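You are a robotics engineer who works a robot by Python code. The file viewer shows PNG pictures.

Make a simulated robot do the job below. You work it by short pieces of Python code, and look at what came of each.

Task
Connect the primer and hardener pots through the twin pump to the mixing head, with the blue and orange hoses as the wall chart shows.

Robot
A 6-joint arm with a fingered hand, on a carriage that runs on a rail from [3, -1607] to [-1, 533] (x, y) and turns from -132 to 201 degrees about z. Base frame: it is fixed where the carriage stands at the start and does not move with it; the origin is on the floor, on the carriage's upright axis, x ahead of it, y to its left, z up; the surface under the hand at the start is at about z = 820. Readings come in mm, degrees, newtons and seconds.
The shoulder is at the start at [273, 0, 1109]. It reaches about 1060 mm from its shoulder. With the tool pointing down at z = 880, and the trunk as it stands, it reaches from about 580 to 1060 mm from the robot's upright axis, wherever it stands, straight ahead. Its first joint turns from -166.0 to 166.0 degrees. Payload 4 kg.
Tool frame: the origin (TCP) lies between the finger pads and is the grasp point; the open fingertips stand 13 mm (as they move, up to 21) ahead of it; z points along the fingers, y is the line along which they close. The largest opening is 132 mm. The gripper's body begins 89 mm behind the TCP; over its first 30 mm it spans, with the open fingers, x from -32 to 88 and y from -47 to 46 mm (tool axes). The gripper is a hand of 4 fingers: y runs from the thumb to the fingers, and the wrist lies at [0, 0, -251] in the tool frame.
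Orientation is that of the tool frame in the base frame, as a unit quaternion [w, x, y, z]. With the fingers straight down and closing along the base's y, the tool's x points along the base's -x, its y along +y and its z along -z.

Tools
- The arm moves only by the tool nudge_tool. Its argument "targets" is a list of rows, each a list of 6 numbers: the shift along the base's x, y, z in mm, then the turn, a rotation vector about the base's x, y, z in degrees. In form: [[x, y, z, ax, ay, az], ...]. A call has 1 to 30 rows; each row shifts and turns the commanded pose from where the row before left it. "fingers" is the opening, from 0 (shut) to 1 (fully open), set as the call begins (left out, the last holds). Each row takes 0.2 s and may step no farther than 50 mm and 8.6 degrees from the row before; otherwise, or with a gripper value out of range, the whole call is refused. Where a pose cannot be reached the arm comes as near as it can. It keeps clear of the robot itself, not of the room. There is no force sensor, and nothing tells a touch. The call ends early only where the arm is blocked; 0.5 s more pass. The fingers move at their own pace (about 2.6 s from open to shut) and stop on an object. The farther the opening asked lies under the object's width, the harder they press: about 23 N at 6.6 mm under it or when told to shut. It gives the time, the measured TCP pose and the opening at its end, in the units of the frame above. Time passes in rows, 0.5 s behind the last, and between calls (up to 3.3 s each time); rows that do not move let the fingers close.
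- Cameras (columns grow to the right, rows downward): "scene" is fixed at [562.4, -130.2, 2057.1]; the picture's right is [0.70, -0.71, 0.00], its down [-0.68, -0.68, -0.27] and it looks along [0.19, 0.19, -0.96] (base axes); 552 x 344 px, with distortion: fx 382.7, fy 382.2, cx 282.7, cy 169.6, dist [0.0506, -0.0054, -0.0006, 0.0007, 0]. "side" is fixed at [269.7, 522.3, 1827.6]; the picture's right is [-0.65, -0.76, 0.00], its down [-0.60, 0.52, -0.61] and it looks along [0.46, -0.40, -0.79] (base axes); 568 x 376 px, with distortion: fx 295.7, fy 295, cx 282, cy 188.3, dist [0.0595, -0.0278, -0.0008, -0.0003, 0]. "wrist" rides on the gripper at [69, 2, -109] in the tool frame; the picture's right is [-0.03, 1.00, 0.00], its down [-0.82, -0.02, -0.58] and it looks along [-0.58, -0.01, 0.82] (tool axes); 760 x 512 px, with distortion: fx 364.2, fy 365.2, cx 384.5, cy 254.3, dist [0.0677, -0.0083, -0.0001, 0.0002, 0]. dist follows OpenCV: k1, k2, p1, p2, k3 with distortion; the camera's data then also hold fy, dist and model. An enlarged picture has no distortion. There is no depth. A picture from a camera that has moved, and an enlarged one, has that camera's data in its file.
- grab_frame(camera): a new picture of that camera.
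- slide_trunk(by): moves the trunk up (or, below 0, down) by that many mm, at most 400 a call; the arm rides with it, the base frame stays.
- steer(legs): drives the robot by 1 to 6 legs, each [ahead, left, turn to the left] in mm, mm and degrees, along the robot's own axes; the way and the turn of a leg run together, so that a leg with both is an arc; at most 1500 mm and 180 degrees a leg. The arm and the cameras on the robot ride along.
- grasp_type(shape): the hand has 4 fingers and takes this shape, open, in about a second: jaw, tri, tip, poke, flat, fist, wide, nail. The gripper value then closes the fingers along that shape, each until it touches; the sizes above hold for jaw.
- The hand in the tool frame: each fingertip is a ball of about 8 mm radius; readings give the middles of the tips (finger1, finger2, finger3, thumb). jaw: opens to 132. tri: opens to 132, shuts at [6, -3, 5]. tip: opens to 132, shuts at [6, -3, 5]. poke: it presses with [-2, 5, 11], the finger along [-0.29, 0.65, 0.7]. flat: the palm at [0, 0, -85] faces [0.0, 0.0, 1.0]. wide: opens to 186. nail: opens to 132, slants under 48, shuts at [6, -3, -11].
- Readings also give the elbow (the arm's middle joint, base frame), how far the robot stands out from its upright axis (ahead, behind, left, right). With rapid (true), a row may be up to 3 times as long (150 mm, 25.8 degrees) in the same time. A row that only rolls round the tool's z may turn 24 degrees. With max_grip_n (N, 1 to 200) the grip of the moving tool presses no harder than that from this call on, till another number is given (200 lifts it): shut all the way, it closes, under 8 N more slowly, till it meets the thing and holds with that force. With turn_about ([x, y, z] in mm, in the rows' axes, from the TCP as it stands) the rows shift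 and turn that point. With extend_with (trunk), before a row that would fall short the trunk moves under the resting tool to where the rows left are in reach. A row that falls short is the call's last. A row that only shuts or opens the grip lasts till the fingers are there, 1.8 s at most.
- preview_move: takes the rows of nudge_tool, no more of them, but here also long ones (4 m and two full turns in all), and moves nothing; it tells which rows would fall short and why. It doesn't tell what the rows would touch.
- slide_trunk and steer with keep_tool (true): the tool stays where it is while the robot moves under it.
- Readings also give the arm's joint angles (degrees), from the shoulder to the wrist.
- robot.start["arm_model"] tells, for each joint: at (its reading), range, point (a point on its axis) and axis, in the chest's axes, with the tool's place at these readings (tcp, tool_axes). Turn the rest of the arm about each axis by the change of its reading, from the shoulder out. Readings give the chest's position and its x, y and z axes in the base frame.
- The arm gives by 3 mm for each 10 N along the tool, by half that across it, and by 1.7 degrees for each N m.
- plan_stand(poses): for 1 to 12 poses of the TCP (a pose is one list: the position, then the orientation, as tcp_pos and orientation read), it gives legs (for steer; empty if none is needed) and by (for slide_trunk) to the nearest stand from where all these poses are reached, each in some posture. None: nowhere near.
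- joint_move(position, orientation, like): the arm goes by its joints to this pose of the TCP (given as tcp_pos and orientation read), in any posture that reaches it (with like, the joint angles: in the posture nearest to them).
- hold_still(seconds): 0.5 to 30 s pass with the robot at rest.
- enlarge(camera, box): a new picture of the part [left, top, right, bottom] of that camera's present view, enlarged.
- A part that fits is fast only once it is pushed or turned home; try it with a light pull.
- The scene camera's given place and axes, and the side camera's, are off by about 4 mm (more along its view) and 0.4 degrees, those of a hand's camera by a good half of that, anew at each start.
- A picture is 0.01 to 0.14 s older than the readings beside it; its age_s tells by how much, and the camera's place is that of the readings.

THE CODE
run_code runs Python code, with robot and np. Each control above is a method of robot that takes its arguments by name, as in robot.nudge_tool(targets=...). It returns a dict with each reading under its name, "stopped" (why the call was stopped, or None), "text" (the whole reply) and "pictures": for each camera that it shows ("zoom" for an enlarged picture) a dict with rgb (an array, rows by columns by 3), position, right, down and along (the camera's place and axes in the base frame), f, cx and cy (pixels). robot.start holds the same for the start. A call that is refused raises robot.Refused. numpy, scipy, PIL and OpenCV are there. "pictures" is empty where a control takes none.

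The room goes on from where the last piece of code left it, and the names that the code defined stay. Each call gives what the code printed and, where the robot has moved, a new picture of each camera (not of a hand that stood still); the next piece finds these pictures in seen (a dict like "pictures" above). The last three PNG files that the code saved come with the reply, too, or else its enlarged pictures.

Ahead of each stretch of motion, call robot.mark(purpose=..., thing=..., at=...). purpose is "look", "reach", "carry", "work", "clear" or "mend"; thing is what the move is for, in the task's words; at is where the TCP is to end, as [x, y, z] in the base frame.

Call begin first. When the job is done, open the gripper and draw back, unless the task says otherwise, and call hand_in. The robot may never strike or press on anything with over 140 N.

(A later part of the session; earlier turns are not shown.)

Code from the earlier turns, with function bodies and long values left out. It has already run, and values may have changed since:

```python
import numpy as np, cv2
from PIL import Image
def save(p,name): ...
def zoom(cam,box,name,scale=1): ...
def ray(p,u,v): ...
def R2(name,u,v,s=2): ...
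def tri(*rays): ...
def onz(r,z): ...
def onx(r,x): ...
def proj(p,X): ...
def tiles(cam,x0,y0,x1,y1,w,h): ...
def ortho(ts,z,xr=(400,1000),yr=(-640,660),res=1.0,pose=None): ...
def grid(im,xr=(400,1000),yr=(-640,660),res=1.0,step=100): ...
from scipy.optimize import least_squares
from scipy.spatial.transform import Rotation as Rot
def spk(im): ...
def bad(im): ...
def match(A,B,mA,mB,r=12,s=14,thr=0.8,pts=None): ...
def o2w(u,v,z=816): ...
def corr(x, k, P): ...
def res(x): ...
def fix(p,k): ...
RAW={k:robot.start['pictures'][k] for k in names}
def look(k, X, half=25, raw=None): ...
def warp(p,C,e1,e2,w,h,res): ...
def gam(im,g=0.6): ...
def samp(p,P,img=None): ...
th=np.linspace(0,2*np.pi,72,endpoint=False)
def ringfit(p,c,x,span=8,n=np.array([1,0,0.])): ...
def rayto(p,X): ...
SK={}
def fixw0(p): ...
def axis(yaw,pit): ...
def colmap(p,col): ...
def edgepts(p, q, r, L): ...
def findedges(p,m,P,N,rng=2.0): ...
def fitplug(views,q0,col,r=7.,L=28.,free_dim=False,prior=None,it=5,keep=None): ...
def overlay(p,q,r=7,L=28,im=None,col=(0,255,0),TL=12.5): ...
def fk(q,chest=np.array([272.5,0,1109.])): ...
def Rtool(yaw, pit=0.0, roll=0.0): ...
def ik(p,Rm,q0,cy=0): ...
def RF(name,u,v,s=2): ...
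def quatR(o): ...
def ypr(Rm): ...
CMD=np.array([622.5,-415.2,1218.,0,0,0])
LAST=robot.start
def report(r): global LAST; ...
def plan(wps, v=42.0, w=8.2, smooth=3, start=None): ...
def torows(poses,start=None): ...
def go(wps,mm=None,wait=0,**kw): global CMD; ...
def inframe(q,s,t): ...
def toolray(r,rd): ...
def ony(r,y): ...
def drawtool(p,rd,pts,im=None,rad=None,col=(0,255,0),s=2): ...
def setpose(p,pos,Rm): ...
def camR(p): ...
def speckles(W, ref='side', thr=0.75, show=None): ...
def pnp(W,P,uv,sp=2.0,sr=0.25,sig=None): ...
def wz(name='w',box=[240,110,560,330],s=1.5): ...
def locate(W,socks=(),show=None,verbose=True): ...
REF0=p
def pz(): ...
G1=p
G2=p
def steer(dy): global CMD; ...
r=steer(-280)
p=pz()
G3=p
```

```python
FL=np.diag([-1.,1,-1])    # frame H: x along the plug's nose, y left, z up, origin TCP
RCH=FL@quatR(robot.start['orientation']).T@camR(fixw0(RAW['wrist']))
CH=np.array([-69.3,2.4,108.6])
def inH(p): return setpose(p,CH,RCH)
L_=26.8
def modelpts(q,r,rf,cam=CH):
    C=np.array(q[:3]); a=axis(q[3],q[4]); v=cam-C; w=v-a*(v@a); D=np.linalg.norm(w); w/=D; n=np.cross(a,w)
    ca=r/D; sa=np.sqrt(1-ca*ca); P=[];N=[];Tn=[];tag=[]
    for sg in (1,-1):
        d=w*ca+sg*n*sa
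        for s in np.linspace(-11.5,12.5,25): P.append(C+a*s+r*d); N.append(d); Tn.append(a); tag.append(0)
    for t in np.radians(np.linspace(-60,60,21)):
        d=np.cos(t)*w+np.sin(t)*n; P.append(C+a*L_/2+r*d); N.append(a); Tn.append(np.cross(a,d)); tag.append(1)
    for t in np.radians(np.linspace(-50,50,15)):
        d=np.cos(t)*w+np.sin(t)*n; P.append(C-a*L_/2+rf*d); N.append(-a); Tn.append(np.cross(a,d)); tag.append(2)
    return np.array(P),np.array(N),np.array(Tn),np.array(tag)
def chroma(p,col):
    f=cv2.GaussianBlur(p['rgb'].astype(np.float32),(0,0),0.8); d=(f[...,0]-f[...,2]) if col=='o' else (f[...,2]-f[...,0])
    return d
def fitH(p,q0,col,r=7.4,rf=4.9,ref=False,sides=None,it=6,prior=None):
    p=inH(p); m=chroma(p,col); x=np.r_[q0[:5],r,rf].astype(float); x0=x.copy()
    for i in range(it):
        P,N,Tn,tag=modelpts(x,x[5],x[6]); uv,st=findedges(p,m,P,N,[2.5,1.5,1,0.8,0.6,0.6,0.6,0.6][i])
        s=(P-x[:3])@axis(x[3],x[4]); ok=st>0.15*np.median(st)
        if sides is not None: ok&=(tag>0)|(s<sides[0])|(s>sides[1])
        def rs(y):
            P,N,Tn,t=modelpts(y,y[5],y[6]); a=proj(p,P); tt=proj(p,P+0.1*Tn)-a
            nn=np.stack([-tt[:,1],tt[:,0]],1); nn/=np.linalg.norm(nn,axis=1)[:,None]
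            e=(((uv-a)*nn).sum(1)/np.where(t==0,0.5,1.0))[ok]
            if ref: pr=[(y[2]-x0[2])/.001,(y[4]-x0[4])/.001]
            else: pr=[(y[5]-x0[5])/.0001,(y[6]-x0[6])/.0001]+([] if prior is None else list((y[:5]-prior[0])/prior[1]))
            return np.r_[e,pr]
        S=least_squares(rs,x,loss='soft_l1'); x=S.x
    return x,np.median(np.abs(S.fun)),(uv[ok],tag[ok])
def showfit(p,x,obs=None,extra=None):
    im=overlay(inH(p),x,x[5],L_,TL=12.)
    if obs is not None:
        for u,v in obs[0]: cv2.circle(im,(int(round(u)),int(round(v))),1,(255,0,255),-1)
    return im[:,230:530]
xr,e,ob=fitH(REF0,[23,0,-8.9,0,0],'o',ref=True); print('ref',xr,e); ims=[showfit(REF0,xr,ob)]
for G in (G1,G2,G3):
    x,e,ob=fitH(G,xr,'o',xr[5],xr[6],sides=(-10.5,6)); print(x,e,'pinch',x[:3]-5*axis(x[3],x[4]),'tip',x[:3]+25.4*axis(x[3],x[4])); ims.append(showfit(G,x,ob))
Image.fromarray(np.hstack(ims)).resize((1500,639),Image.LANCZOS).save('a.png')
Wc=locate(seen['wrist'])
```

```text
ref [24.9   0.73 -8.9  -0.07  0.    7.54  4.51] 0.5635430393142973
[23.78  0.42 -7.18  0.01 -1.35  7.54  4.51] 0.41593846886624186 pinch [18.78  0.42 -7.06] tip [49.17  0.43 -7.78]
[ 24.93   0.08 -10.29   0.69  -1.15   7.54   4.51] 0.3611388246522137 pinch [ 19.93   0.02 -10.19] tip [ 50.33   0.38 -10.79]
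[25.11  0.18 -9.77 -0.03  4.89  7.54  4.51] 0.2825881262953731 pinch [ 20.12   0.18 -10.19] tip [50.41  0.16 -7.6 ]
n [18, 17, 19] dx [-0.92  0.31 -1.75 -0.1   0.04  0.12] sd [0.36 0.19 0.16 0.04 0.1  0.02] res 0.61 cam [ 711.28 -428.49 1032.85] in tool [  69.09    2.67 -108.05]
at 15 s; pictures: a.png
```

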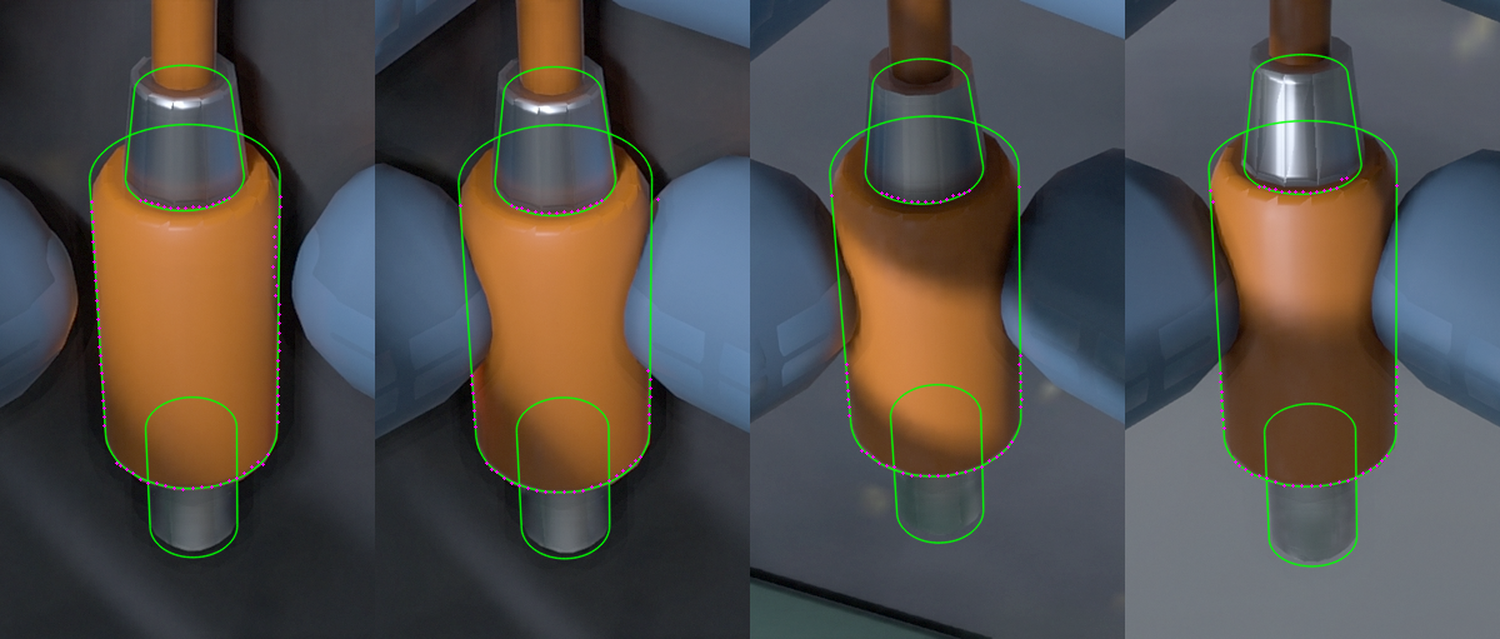

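```python
NY=0.3
def RH(yaw,pit,roll=0): return Rtool(yaw,pit,roll)@FL
def tipH(x): return x[:3]+25.4*axis(x[3],x[4])
def pose_for(sock,x,gap,yaw,pit,roll=0):
    t=SK[sock]-gap*axis(NY,0)-RH(yaw,pit,roll)@tipH(x); return [*t,yaw,pit,roll]
XP=x.copy()
a=pose_for('HB',XP,22,NY,-4); b=pose_for('HB',XP,10,NY,-4); print(np.array(b))
r=go([a+[22],b+[10]])
p=pz(); G4=p
x,e,ob=fitH(p,XP,'o',xr[5],xr[6],sides=(-10.5,6)); print(x,e,'tip',tipH(x))
Image.fromarray(np.hstack([gam(p['rgb'],.6)[:,230:530],showfit(p,x,ob)])).resize((1200,1022),Image.LANCZOS).save('a.png')
Wc=locate(seen['wrist'],socks=['HA'])
ps=look('side',SK['HB']+[-15,0,0],28); Image.fromarray(gam(ps['rgb'],.7)).resize((1136,754),Image.LANCZOS).save('b.png')
```

```text
[ 808.54 -469.83  879.86    0.3    -4.      0.  ]
t 17.4 stopped None tcp [808.7, -470.1, 878.4] ypr [ 0.47 -3.9   0.25] | err [ 0.16 -0.27 -1.46  0.17  0.1   0.25] grip 8.3
  tips [[17.3, 10.6, 4.6], [-18.0, 12.1, 5.0], [-17.7, -13.4, 5.3], [17.6, -11.0, 4.2]] joints [19.3, 42.4, 0.0, 98.4, -1.4, 43.0, -108.5] base [-1.9, -275.4, 0.0]
[25.01  0.14 -9.75 -0.14  4.72  7.54  4.51] 0.33062033821628417 tip [50.32  0.08 -7.66]
n [18, 17, 19, 3] dx [-1.02  0.28 -1.75 -0.09  0.02  0.12] sd [0.35 0.18 0.16 0.03 0.09 0.02] res 0.6 cam [ 711.18 -428.52 1032.85] in tool [ 107.45   43.   -147.3 ]
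at 17 s; pictures: scene, wrist, side, a.png, b.png
```

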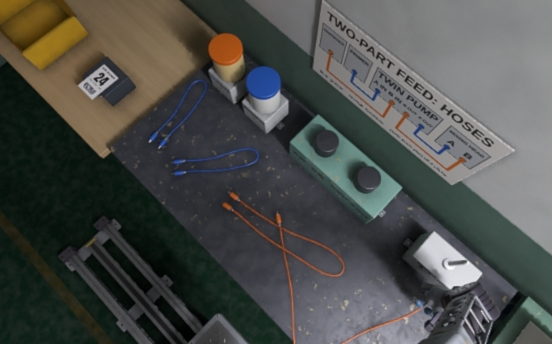

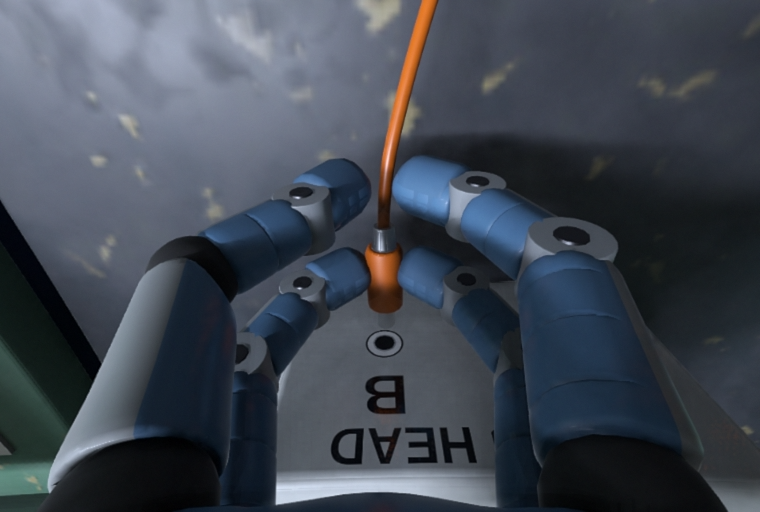

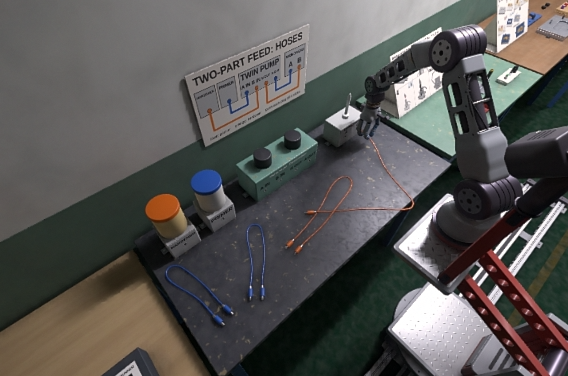

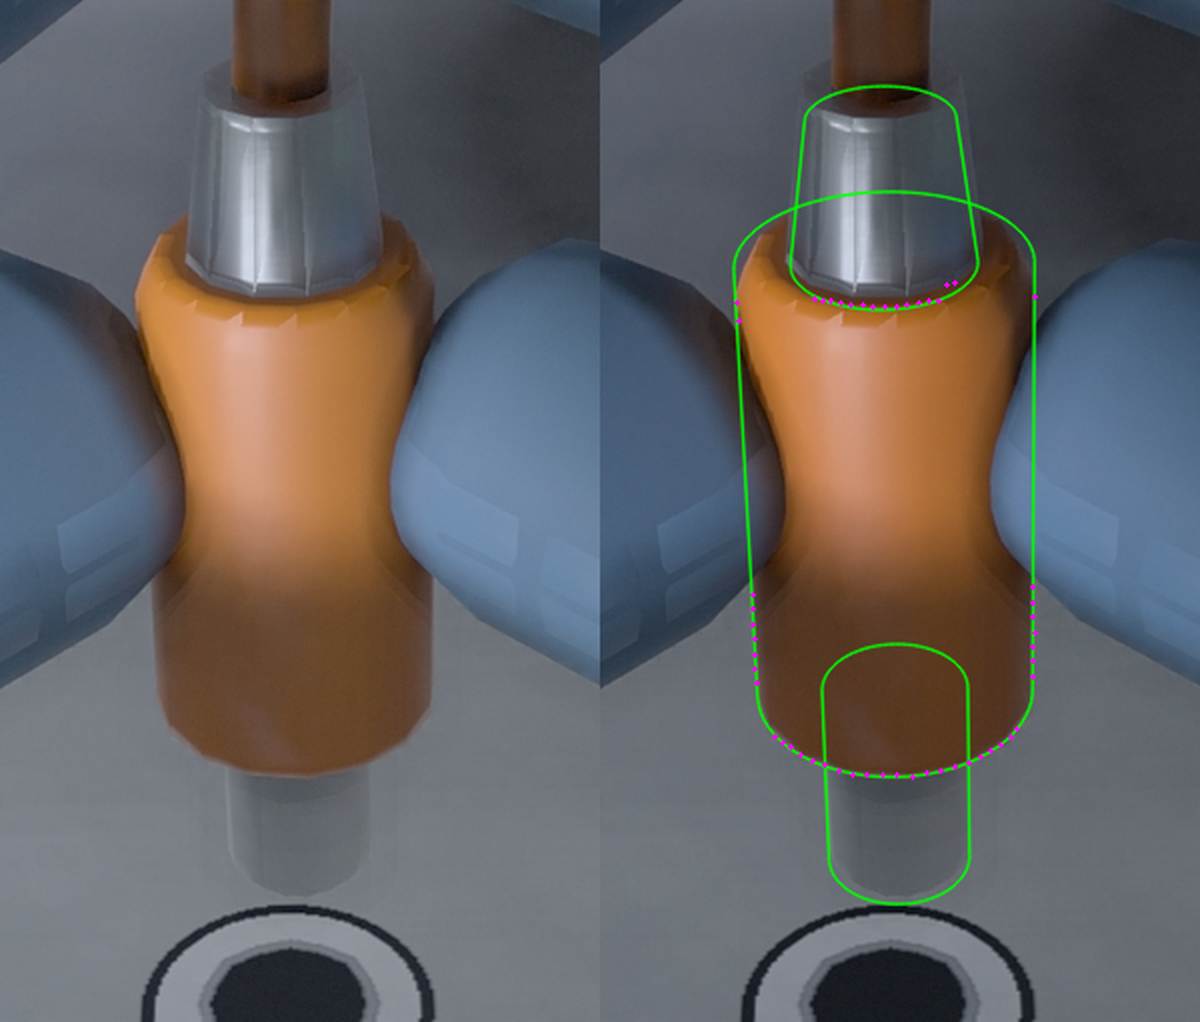

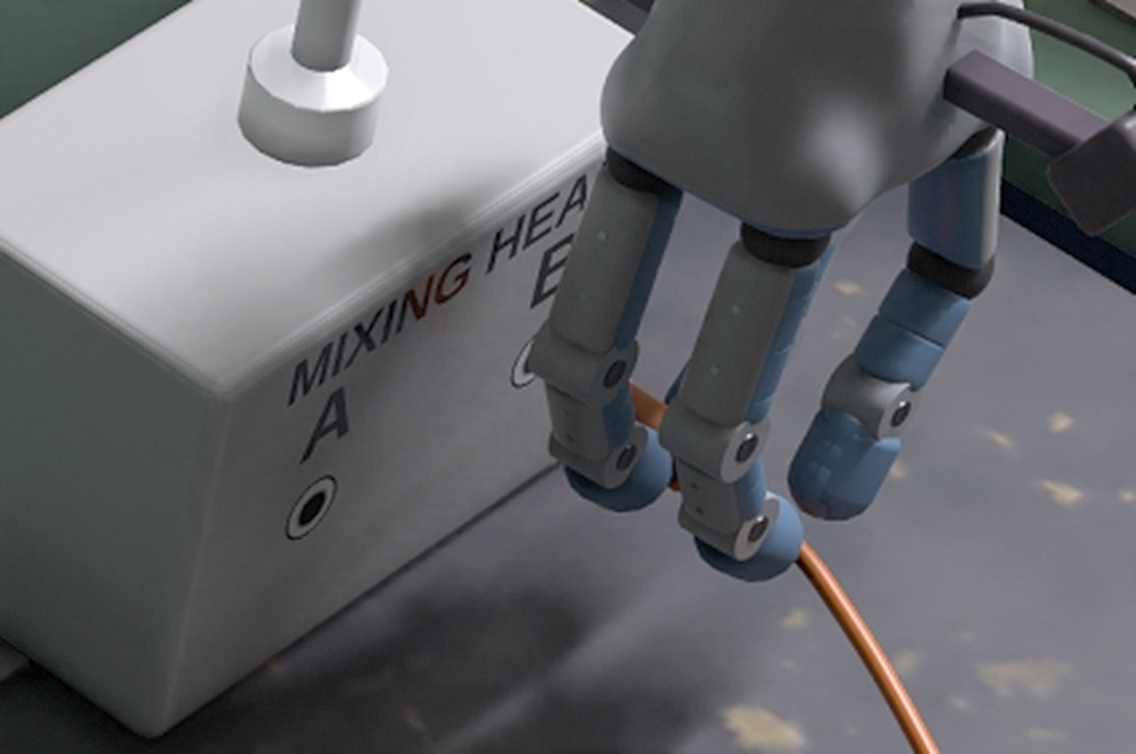

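```python
def ringpose(p,c0,it=4):
    # centre (on the face) and radius of the thin dark ring round a socket
    g=cv2.GaussianBlur(p['rgb'].astype(np.float32).mean(2),(0,0),1.0); n=axis(NY,0); e1=np.cross([0,0,1],n); e2=np.array([0,0,1.])
    circ=np.cos(th)[:,None]*e1+np.sin(th)[:,None]*e2; c=ringfit(p,c0,c0[0],span=4); rr=8.3
    for i in range(it):
        rs=np.linspace(-1.,1.,41)+rr; S=samp(p,c+rs[None,:,None]*circ[:,None],g); base=np.minimum(S[:,:4].mean(1),S[:,-4:].mean(1))
        w=np.clip(base[:,None]-S,0,None); dep=w.max(1); w=np.clip(w-0.3*dep[:,None],0,None); rad=(w*rs).sum(1)/np.maximum(w.sum(1),1e-6); ok=dep>0.4*np.percentile(dep,75)
        A=np.c_[np.cos(th),np.sin(th),np.ones(len(th))][ok]; s=least_squares(lambda y:(A@y-rad[ok])/0.05,[0,0,rr],loss='cauchy').x
        c=c+s[0]*e1+s[1]*e2; rr=s[2]
    return c,rr,ok.sum()
def sockzoom(): return robot.enlarge(camera='wrist',box=[290,270,482,400])['pictures']['zoom']
def measure(sock,x,others=(),use_r=None):
    W=robot.grab_frame(camera='wrist')['pictures']['wrist']; z=sockzoom(); z=setpose(z,W['position'],camR(W))
    c,rr,n=ringpose(z,SK[sock]); Ps=[];Us=[];Sg=[]
    for ref in ('side','scene','wrist'):
        P_,uv_=speckles(W,ref); Ps.append(P_);Us.append(uv_);Sg.append(0.35*W['f']/np.linalg.norm(P_-W['position'],axis=1))
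    Ps.append(SK[sock][None]); Us.append(proj(W,c)); Sg.append([0.1])
    for o in others:
        co=ringfit(W,SK[o],SK[o][0],span=3); Ps.append(SK[o][None]); Us.append(proj(W,co)); Sg.append([0.4])
    Wc,dx,sd,e=pnp(W,np.vstack(Ps),np.vstack(Us),sig=np.concatenate(Sg)[:,None])
    zc=setpose(z,Wc['position'],camR(Wc)); c2,r2,n=ringpose(zc,SK[sock])
    print('n',[len(a) for a in Ps],'dx',dx,'sd',sd,'res',round(e,2),'ring r %.3f'%r2,n,c2-SK[sock])
    Rw=camR(Wc)@RCH.T; pos=Wc['position']
    def out(pos,lab):
        o=pos-Rw@CH; tip=o+Rw@tipH(x); ax=Rw@axis(x[3],x[4]); d=Rot.from_euler('z',-NY,degrees=True).apply(tip-c2)
        print(lab,'tcp',o,'tip-socket',d,'plug yaw %.1f pitch %.1f'%(np.degrees(np.arctan2(ax[1],ax[0]))-NY,np.degrees(np.arcsin(ax[2])))); return d
    d=out(pos,'map ')
    if use_r: out(c2+(pos-c2)*use_r/r2,'ring')
    return d,zc
d,zc=measure('HB',x,use_r=8.3)
```

```text
n [12, 12, 11, 1] dx [ 0.46  0.8  -1.2   0.01  0.08  0.06] sd [0.43 0.14 0.17 0.03 0.14 0.03] res 0.52 ring r 8.188 72 [-0.    0.01  0.27]
map  tcp [ 808.15 -469.09  878.6 ] tip-socket [-10.43   0.87  -1.35] plug yaw 0.0 pitch 1.0
ring tcp [ 806.48 -469.08  880.26] tip-socket [-12.1    0.9    0.31] plug yaw 0.0 pitch 1.0
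at 17 s; pictures: 127_zoom.png
```

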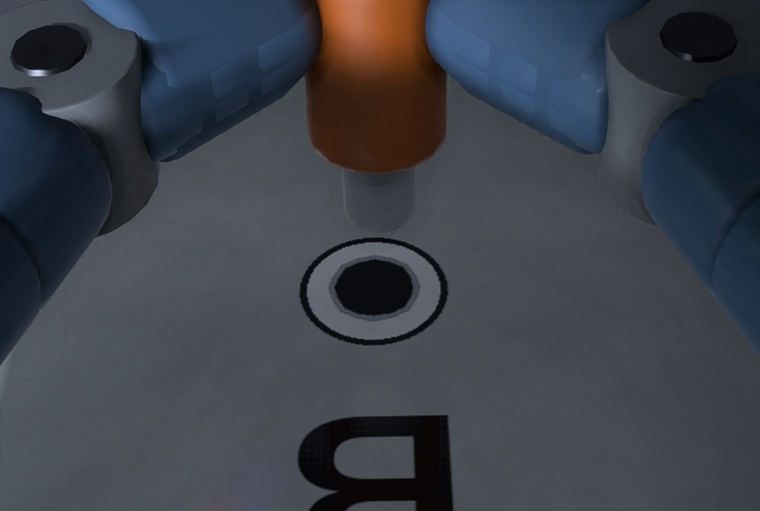

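```python
def rel(dx=0,dy=0,dz=0,dyaw=0,dp=0,dr=0,base=None):
    b=(CMD if base is None else np.array(base[:6])).copy(); b[:3]+=Rot.from_euler('z',NY,degrees=True).apply([dx,dy,dz]); b[3:]+=[dyaw,dp,dr]; return list(b)
robot.mark(purpose='work',thing='orange hose plug into mixing head B',at=[832.,-470.,880.])
r=go([rel(5,-0.85,1.3)+[5],rel(14.5,-0.85,1.3)+[4]],smooth=2)
def check(x0,col,r_,rf_,prev=None,name='a.png'):
    p=pz(); x,e,ob=fitH(p,x0,col,r_,rf_,sides=(-10.5,6)); print('plug in hand',x[:5],round(e,2),'tip',tipH(x))
    z=robot.enlarge(camera='wrist',box=[290,240,482,370])['pictures']['zoom']
    Image.fromarray(np.hstack([gam(z['rgb'],.6)[:,230:530],showfit(p,x,ob)])).resize((1200,1022),Image.LANCZOS).save(name); return x
x=check(x,'o',xr[5],xr[6])
d,zc=measure('HB',x,use_r=8.188)
```

```text
t 18.9 stopped None tcp [821.6, -470.4, 880.4] ypr [ 0.47 -4.01  0.25] | err [-1.44  0.2  -0.76  0.17 -0.01  0.25] grip 8.3
  tips [[17.3, 10.6, 4.6], [-18.0, 12.1, 5.0], [-18.1, -12.8, 4.8], [17.6, -11.0, 4.2]] joints [19.0, 43.6, 0.0, 95.5, -1.4, 44.8, -108.2] base [-1.9, -275.4, 0.0]
plug in hand [ 24.76   0.63 -10.59  -0.6    2.72] 0.42 tip [50.13  0.37 -9.39]
n [9, 9, 9, 1] dx [-0.68  0.34 -0.75  0.09 -0.13  0.09] sd [0.58 0.14 0.22 0.04 0.19 0.04] res 0.6 ring r 8.182 53 [0.  0.  0.2]
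map  tcp [ 822.11 -470.09  880.1 ] tip-socket [ 3.21  0.07 -1.53] plug yaw -0.5 pitch -1.1
ring tcp [ 822.04 -470.09  880.19] tip-socket [ 3.14  0.07 -1.44] plug yaw -0.5 pitch -1.1
at 19 s; pictures: scene, wrist, side, a.png
```

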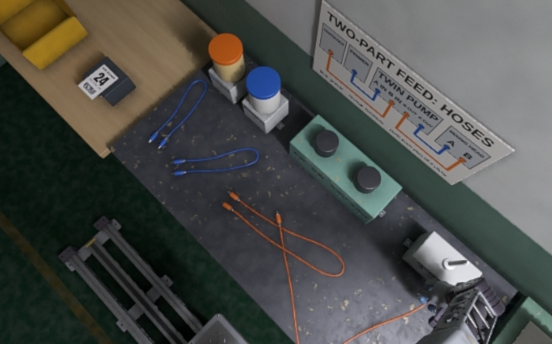

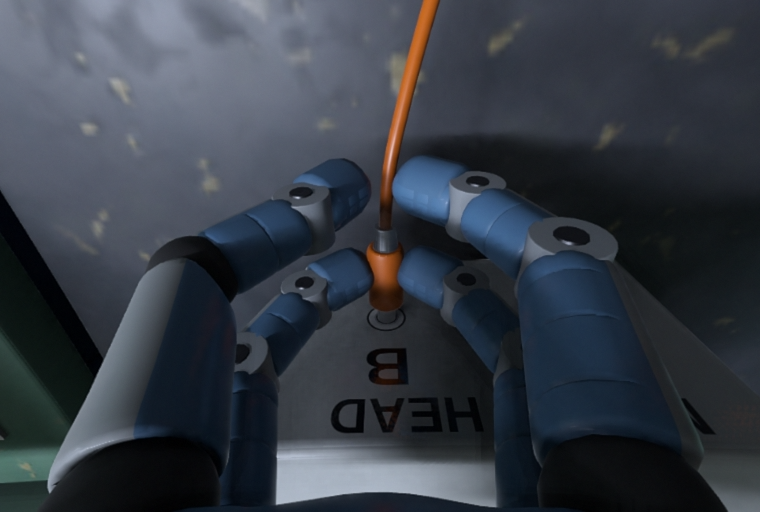

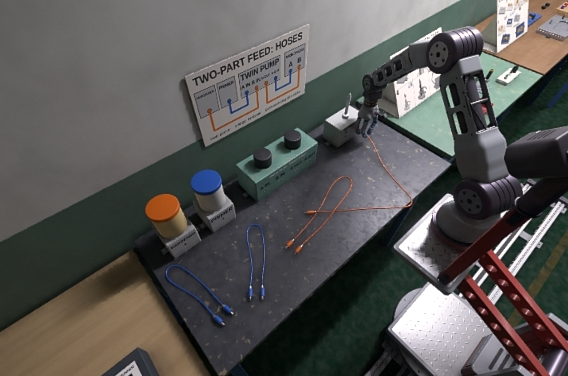

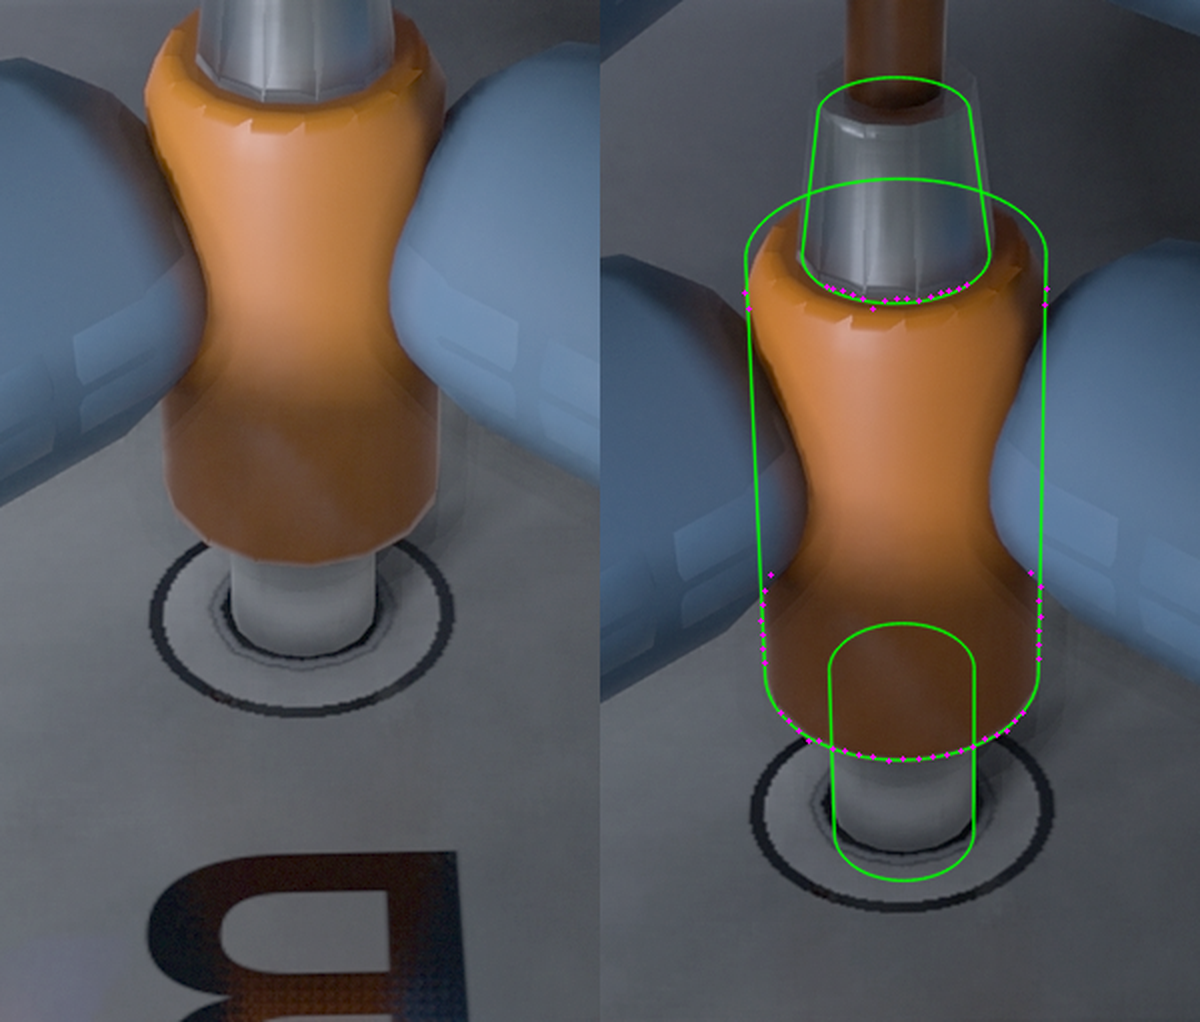

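```python
r=go([rel(13,0.2,-0.3)+[4]],smooth=2)
xr,e,ob=fitH(REF0,[23,0,-8.0,0,0],'o',ref=True); print('ref',xr)
x=check(x,'o',xr[5],xr[6])
d,zc=measure('HB',x,use_r=8.188)
ps=look('side',SK['HB']+[-15,0,0],28); Image.fromarray(gam(ps['rgb'],.7)).resize((1136,754),Image.LANCZOS).save('b.png')
```

```text
t 20.4 stopped None tcp [831.6, -470.5, 880.2] ypr [ 0.36 -4.36  0.47] | err [-4.44 -0.17 -0.66  0.06 -0.36  0.47] grip 8.4
  tips [[17.3, 10.6, 4.6], [-18.0, 12.1, 5.0], [-18.1, -12.8, 4.8], [17.6, -11.0, 4.2]] joints [18.6, 44.7, 0.0, 93.1, -1.4, 46.4, -107.7] base [-1.9, -275.4, 0.0]
ref [24.08  0.75 -8.   -0.07  0.    7.48  4.72]
plug in hand [ 24.38   0.33 -12.28  -0.6    5.67] 0.63 tip [49.66  0.07 -9.77]
n [9, 9, 10, 1] dx [ 0.28 -1.63  0.24  0.27  0.15  0.1 ] sd [0.56 0.23 0.18 0.05 0.18 0.04] res 0.64 ring r 8.576 33 [ 0.    0.13 -2.56]
map  tcp [ 832.13 -469.96  879.78] tip-socket [12.62 -0.31  0.15] plug yaw -0.6 pitch 1.4
ring tcp [ 836.53 -469.96  874.02] tip-socket [17.02 -0.34 -5.61] plug yaw -0.6 pitch 1.4
at 20 s; pictures: scene, wrist, side, a.png, b.png
```

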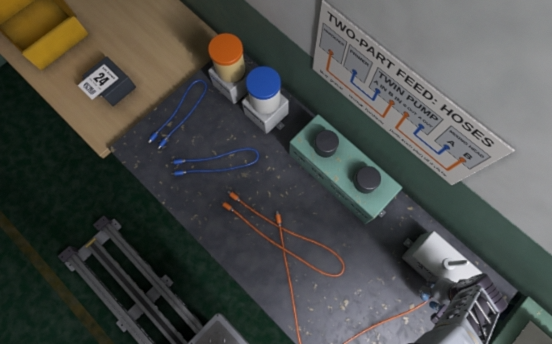

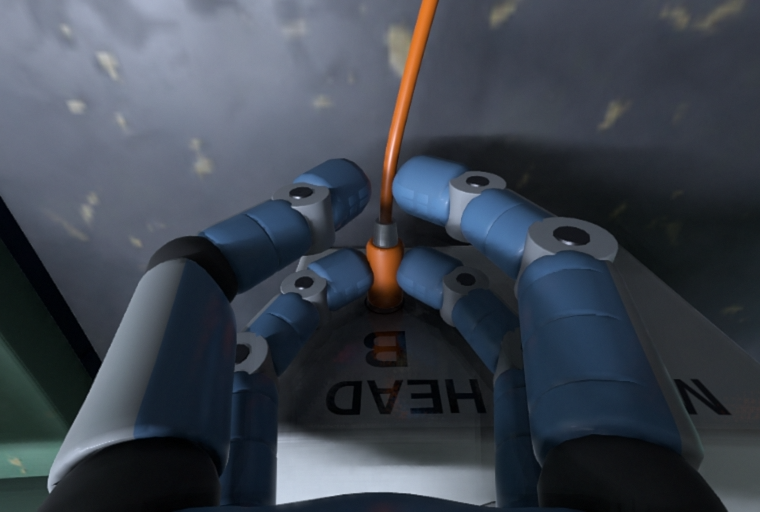

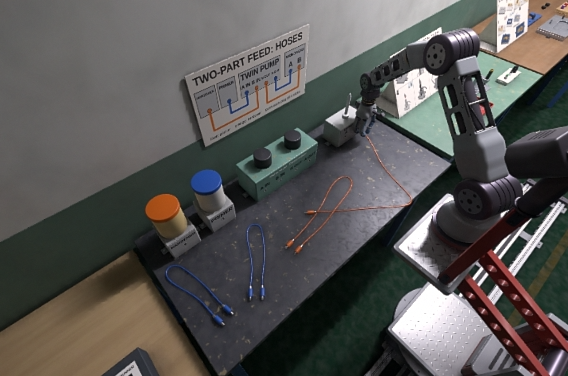

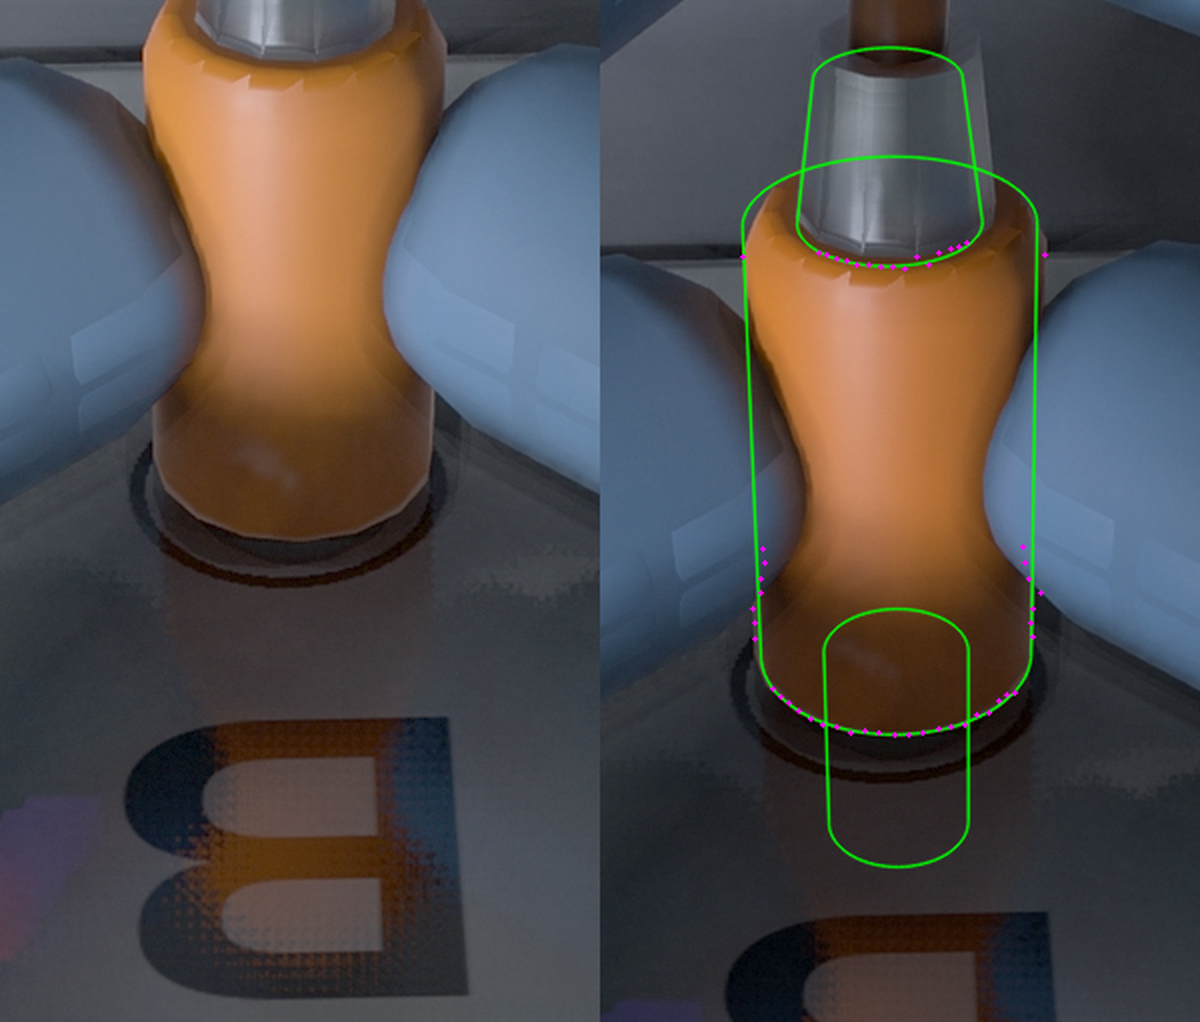

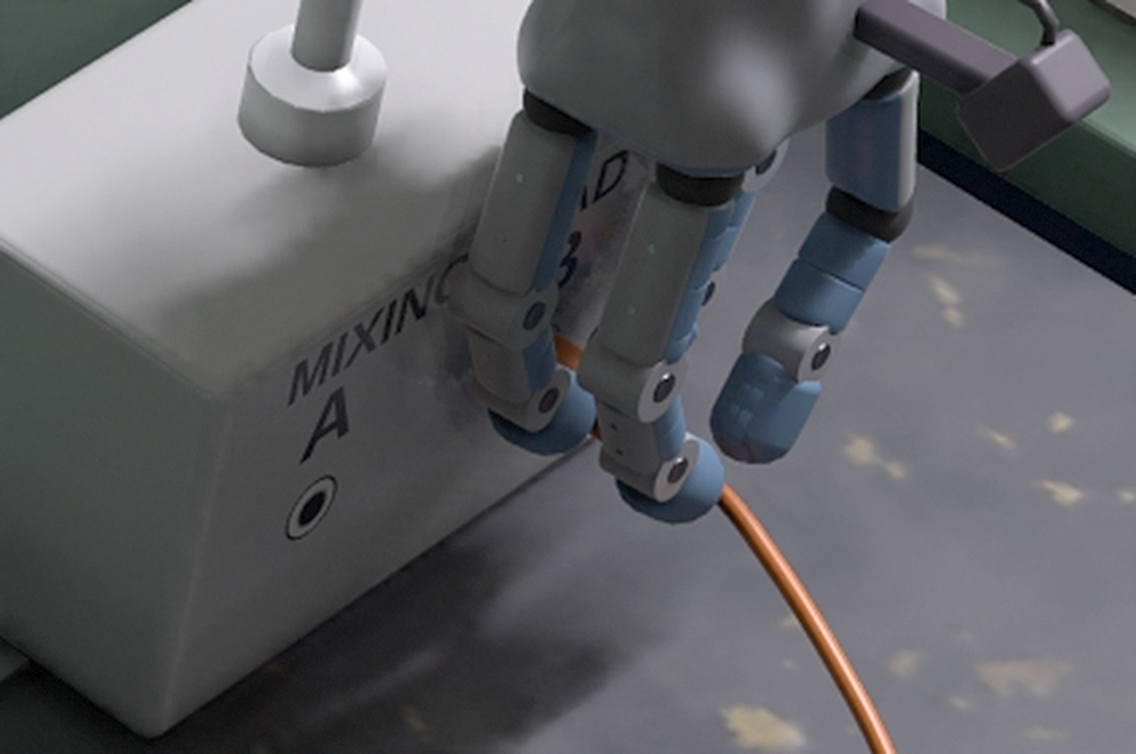

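```python
def gapview(name='a.png',g=.55):
    z=robot.enlarge(camera='wrist',box=[322,262,450,348])['pictures']['zoom']
    Image.fromarray(gam(z['rgb'],g)).resize((1140,767),Image.LANCZOS).save(name); return z
def gap(z,col,u0=None):
    f=z['rgb'].astype(float); ch=chroma(z,col); H,W=ch.shape
    if u0 is None:
        row=ch[200:215].mean(0); row=np.clip(row-0.5*row[300:460].max(),0,None)[270:490]; u0=int(270+(row*np.arange(220)).sum()/row.sum())
    c=ch[:,u0-12:u0+12].mean(1); l=f[:,u0-12:u0+12].mean((1,2)); return u0,c,l
z=gapview(); GZ=[z]
u0,c,l=gap(z,'o'); print(z['f'],z['cx'],z['cy'],u0)
for v in range(250,330,2): print(v,round(c[v],1),round(l[v],1),end=' | ')
```

```text
2166.1 371.0 -44.2 375
250 33.6 20.6 | 252 33.6 20.4 | 254 33.1 20.3 | 256 32.4 19.9 | 258 32.2 19.6 | 260 31.9 19.4 | 262 31.7 19.1 | 264 31.7 18.9 | 266 31.9 18.6 | 268 32.4 18.1 | 270 32.2 17.5 | 272 29.8 18.6 | 274 23.9 22.6 | 276 13.2 17.4 | 278 4.1 7.1 | 280 2.0 7.9 | 282 1.4 7.5 | 284 1.2 7.4 | 286 1.2 7.4 | 288 2.8 9.3 | 290 5.6 13.3 | 292 7.4 11.5 | 294 7.0 13.5 | 296 6.1 19.8 | 298 4.9 21.8 | 300 4.1 22.8 | 302 4.5 23.0 | 304 6.1 5.5 | 306 7.1 3.3 | 308 7.2 3.3 | 310 6.6 2.9 | 312 5.8 15.6 | 314 4.7 18.2 | 316 5.1 18.5 | 318 5.4 18.6 | 320 5.4 19.2 | 322 5.5 19.6 | 324 5.2 19.5 | 326 4.9 19.9 | 328 4.8 19.9 |
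at 20 s; pictures: a.png
```

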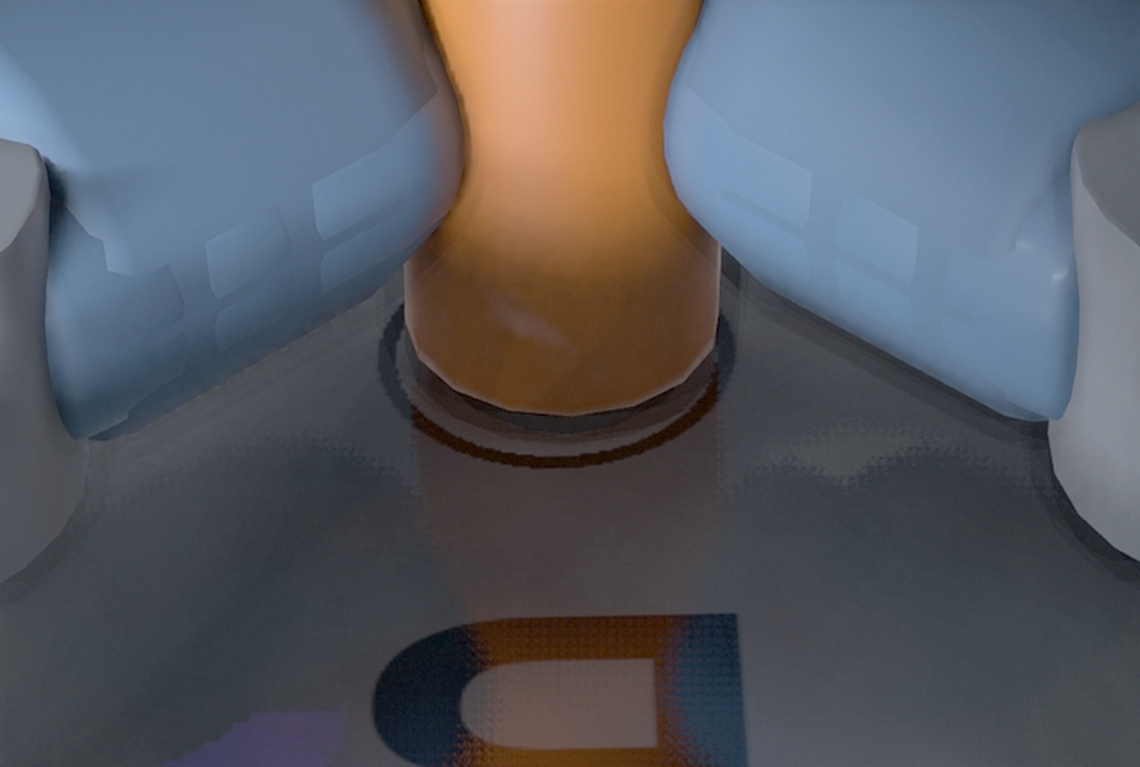

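```python
def gapmm(z,col,verbose=True):
    ch=chroma(z,col); f=z['rgb'].astype(float); u0=int(round(z['cx']))+4
    c=ch[:,u0-14:u0+14].mean(1); l=cv2.GaussianBlur(f[:,u0-14:u0+14].mean((1,2))[:,None],(0,0),1.2)[:,0]
    g=-np.gradient(c); k=225+g[225:400].argmax(); w=np.clip(g[k-3:k+4],0,None); ve=(np.arange(k-3,k+4)*w).sum()/w.sum()
    sc=np.minimum(np.roll(l,7),np.roll(l,-7))-l; j=k+17+sc[k+17:k+110].argmax(); w=np.clip(sc[j-3:j+4],0,None); vr=(np.arange(j-3,j+4)*w).sum()/w.sum()
    gp=((vr-ve)/14.2-0.5)/0.7
    if verbose: print('body edge %.1f ring %.1f gap %.2f'%(ve,vr,gp))
    return gp
gapmm(GZ[0],'o')
r=go([rel(2.5,0,0)+[2.5]],smooth=1)
z=gapview(); GZ.append(z); gapmm(z,'o')
x=check(x,'o',xr[5],xr[6],name='b.png')
```

```text
body edge 275.6 ring 307.6 gap 2.51
t 21.0 stopped None tcp [833.2, -470.3, 880.3] ypr [ 0.36 -4.36  0.47] | err [-5.34  0.02 -0.56  0.06 -0.36  0.47] grip 8.4
  tips [[17.3, 10.6, 4.6], [-18.0, 12.1, 5.0], [-18.1, -12.8, 4.8], [17.6, -11.0, 4.2]] joints [18.5, 45.0, 0.0, 92.6, -1.4, 46.7, -107.8] base [-2.0, -275.4, 0.0]
body edge 273.5 ring 332.3 gap 5.20
plug in hand [ 23.75   0.36 -11.85   0.04   4.94] 0.98 tip [49.05  0.38 -9.66]
at 21 s; pictures: scene, wrist, side, a.png, b.png
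```

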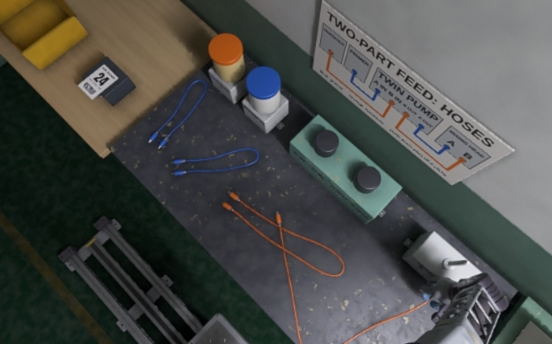

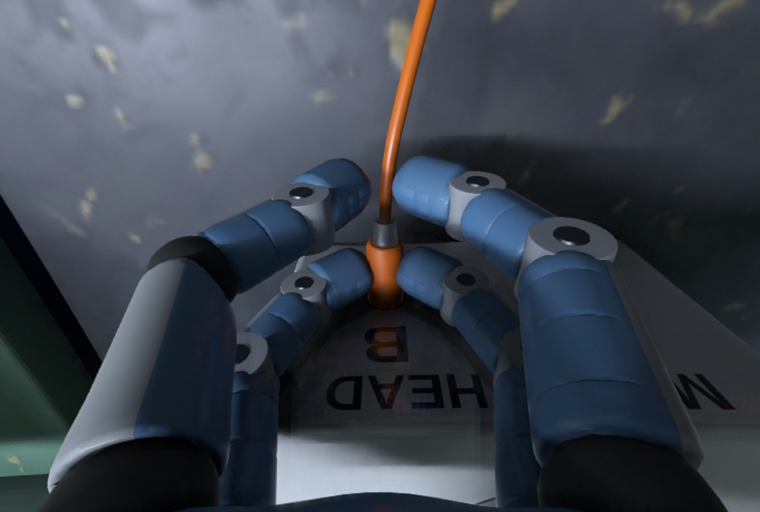

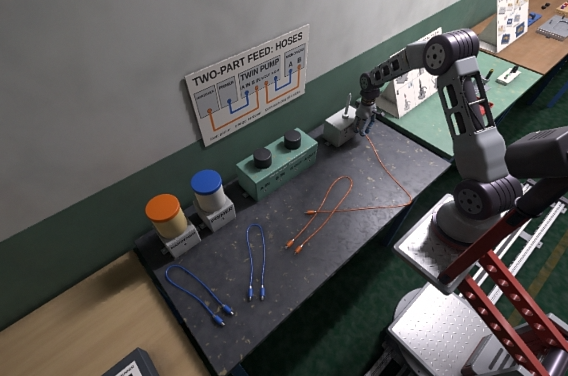

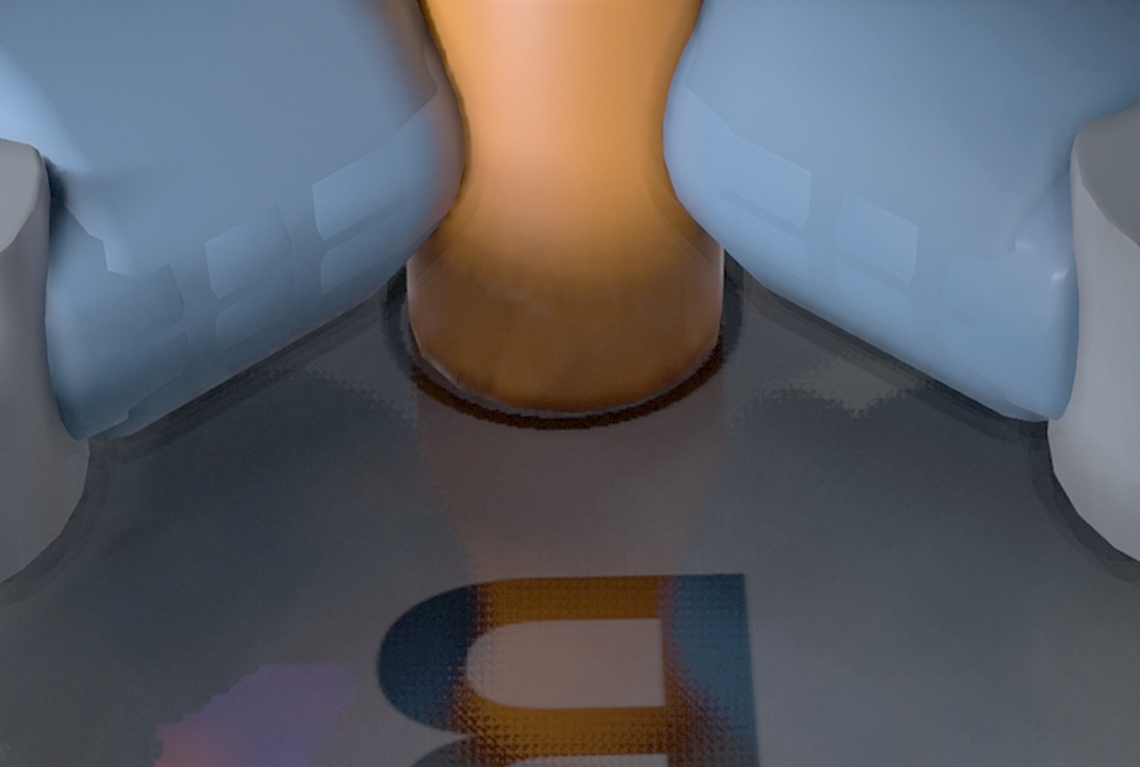

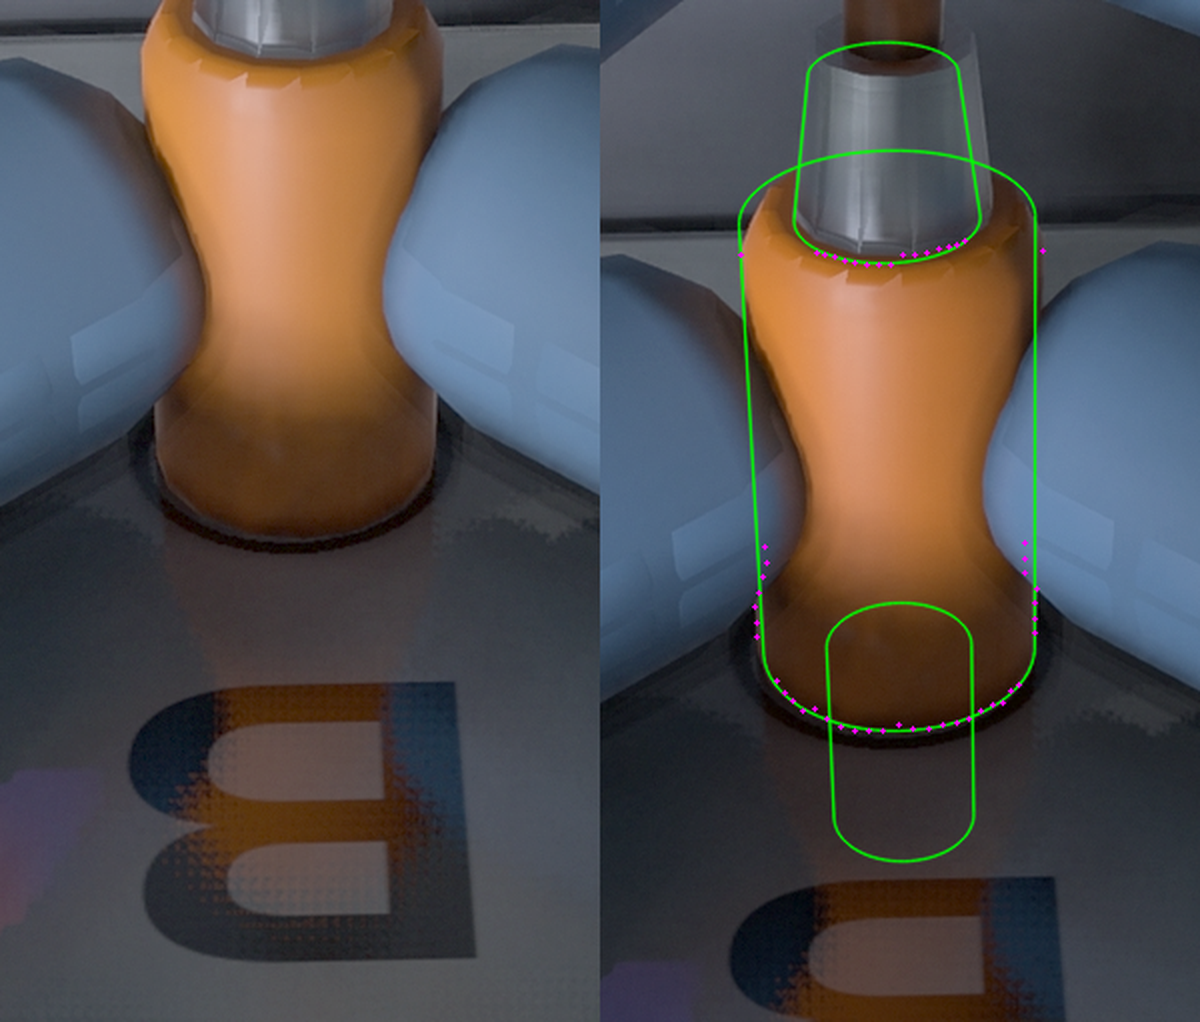

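```python
r=go([rel(-7,0,0)+[3.5]],smooth=1)
z=gapview(); GZ.append(z)
```

```text
t 21.8 stopped None tcp [832.0, -471.9, 878.1] ypr [ 0.47 -3.9   0.36] | err [ 0.46 -1.54 -2.76  0.17  0.1   0.36] grip 8.4
  tips [[17.3, 10.6, 4.6], [-18.0, 12.1, 5.0], [-18.1, -12.8, 4.8], [17.6, -11.0, 4.2]] joints [18.6, 44.5, 0.0, 93.4, -1.3, 45.8, -107.9] base [-1.9, -275.4, 0.0]
at 22 s; pictures: scene, wrist, side, a.png
```

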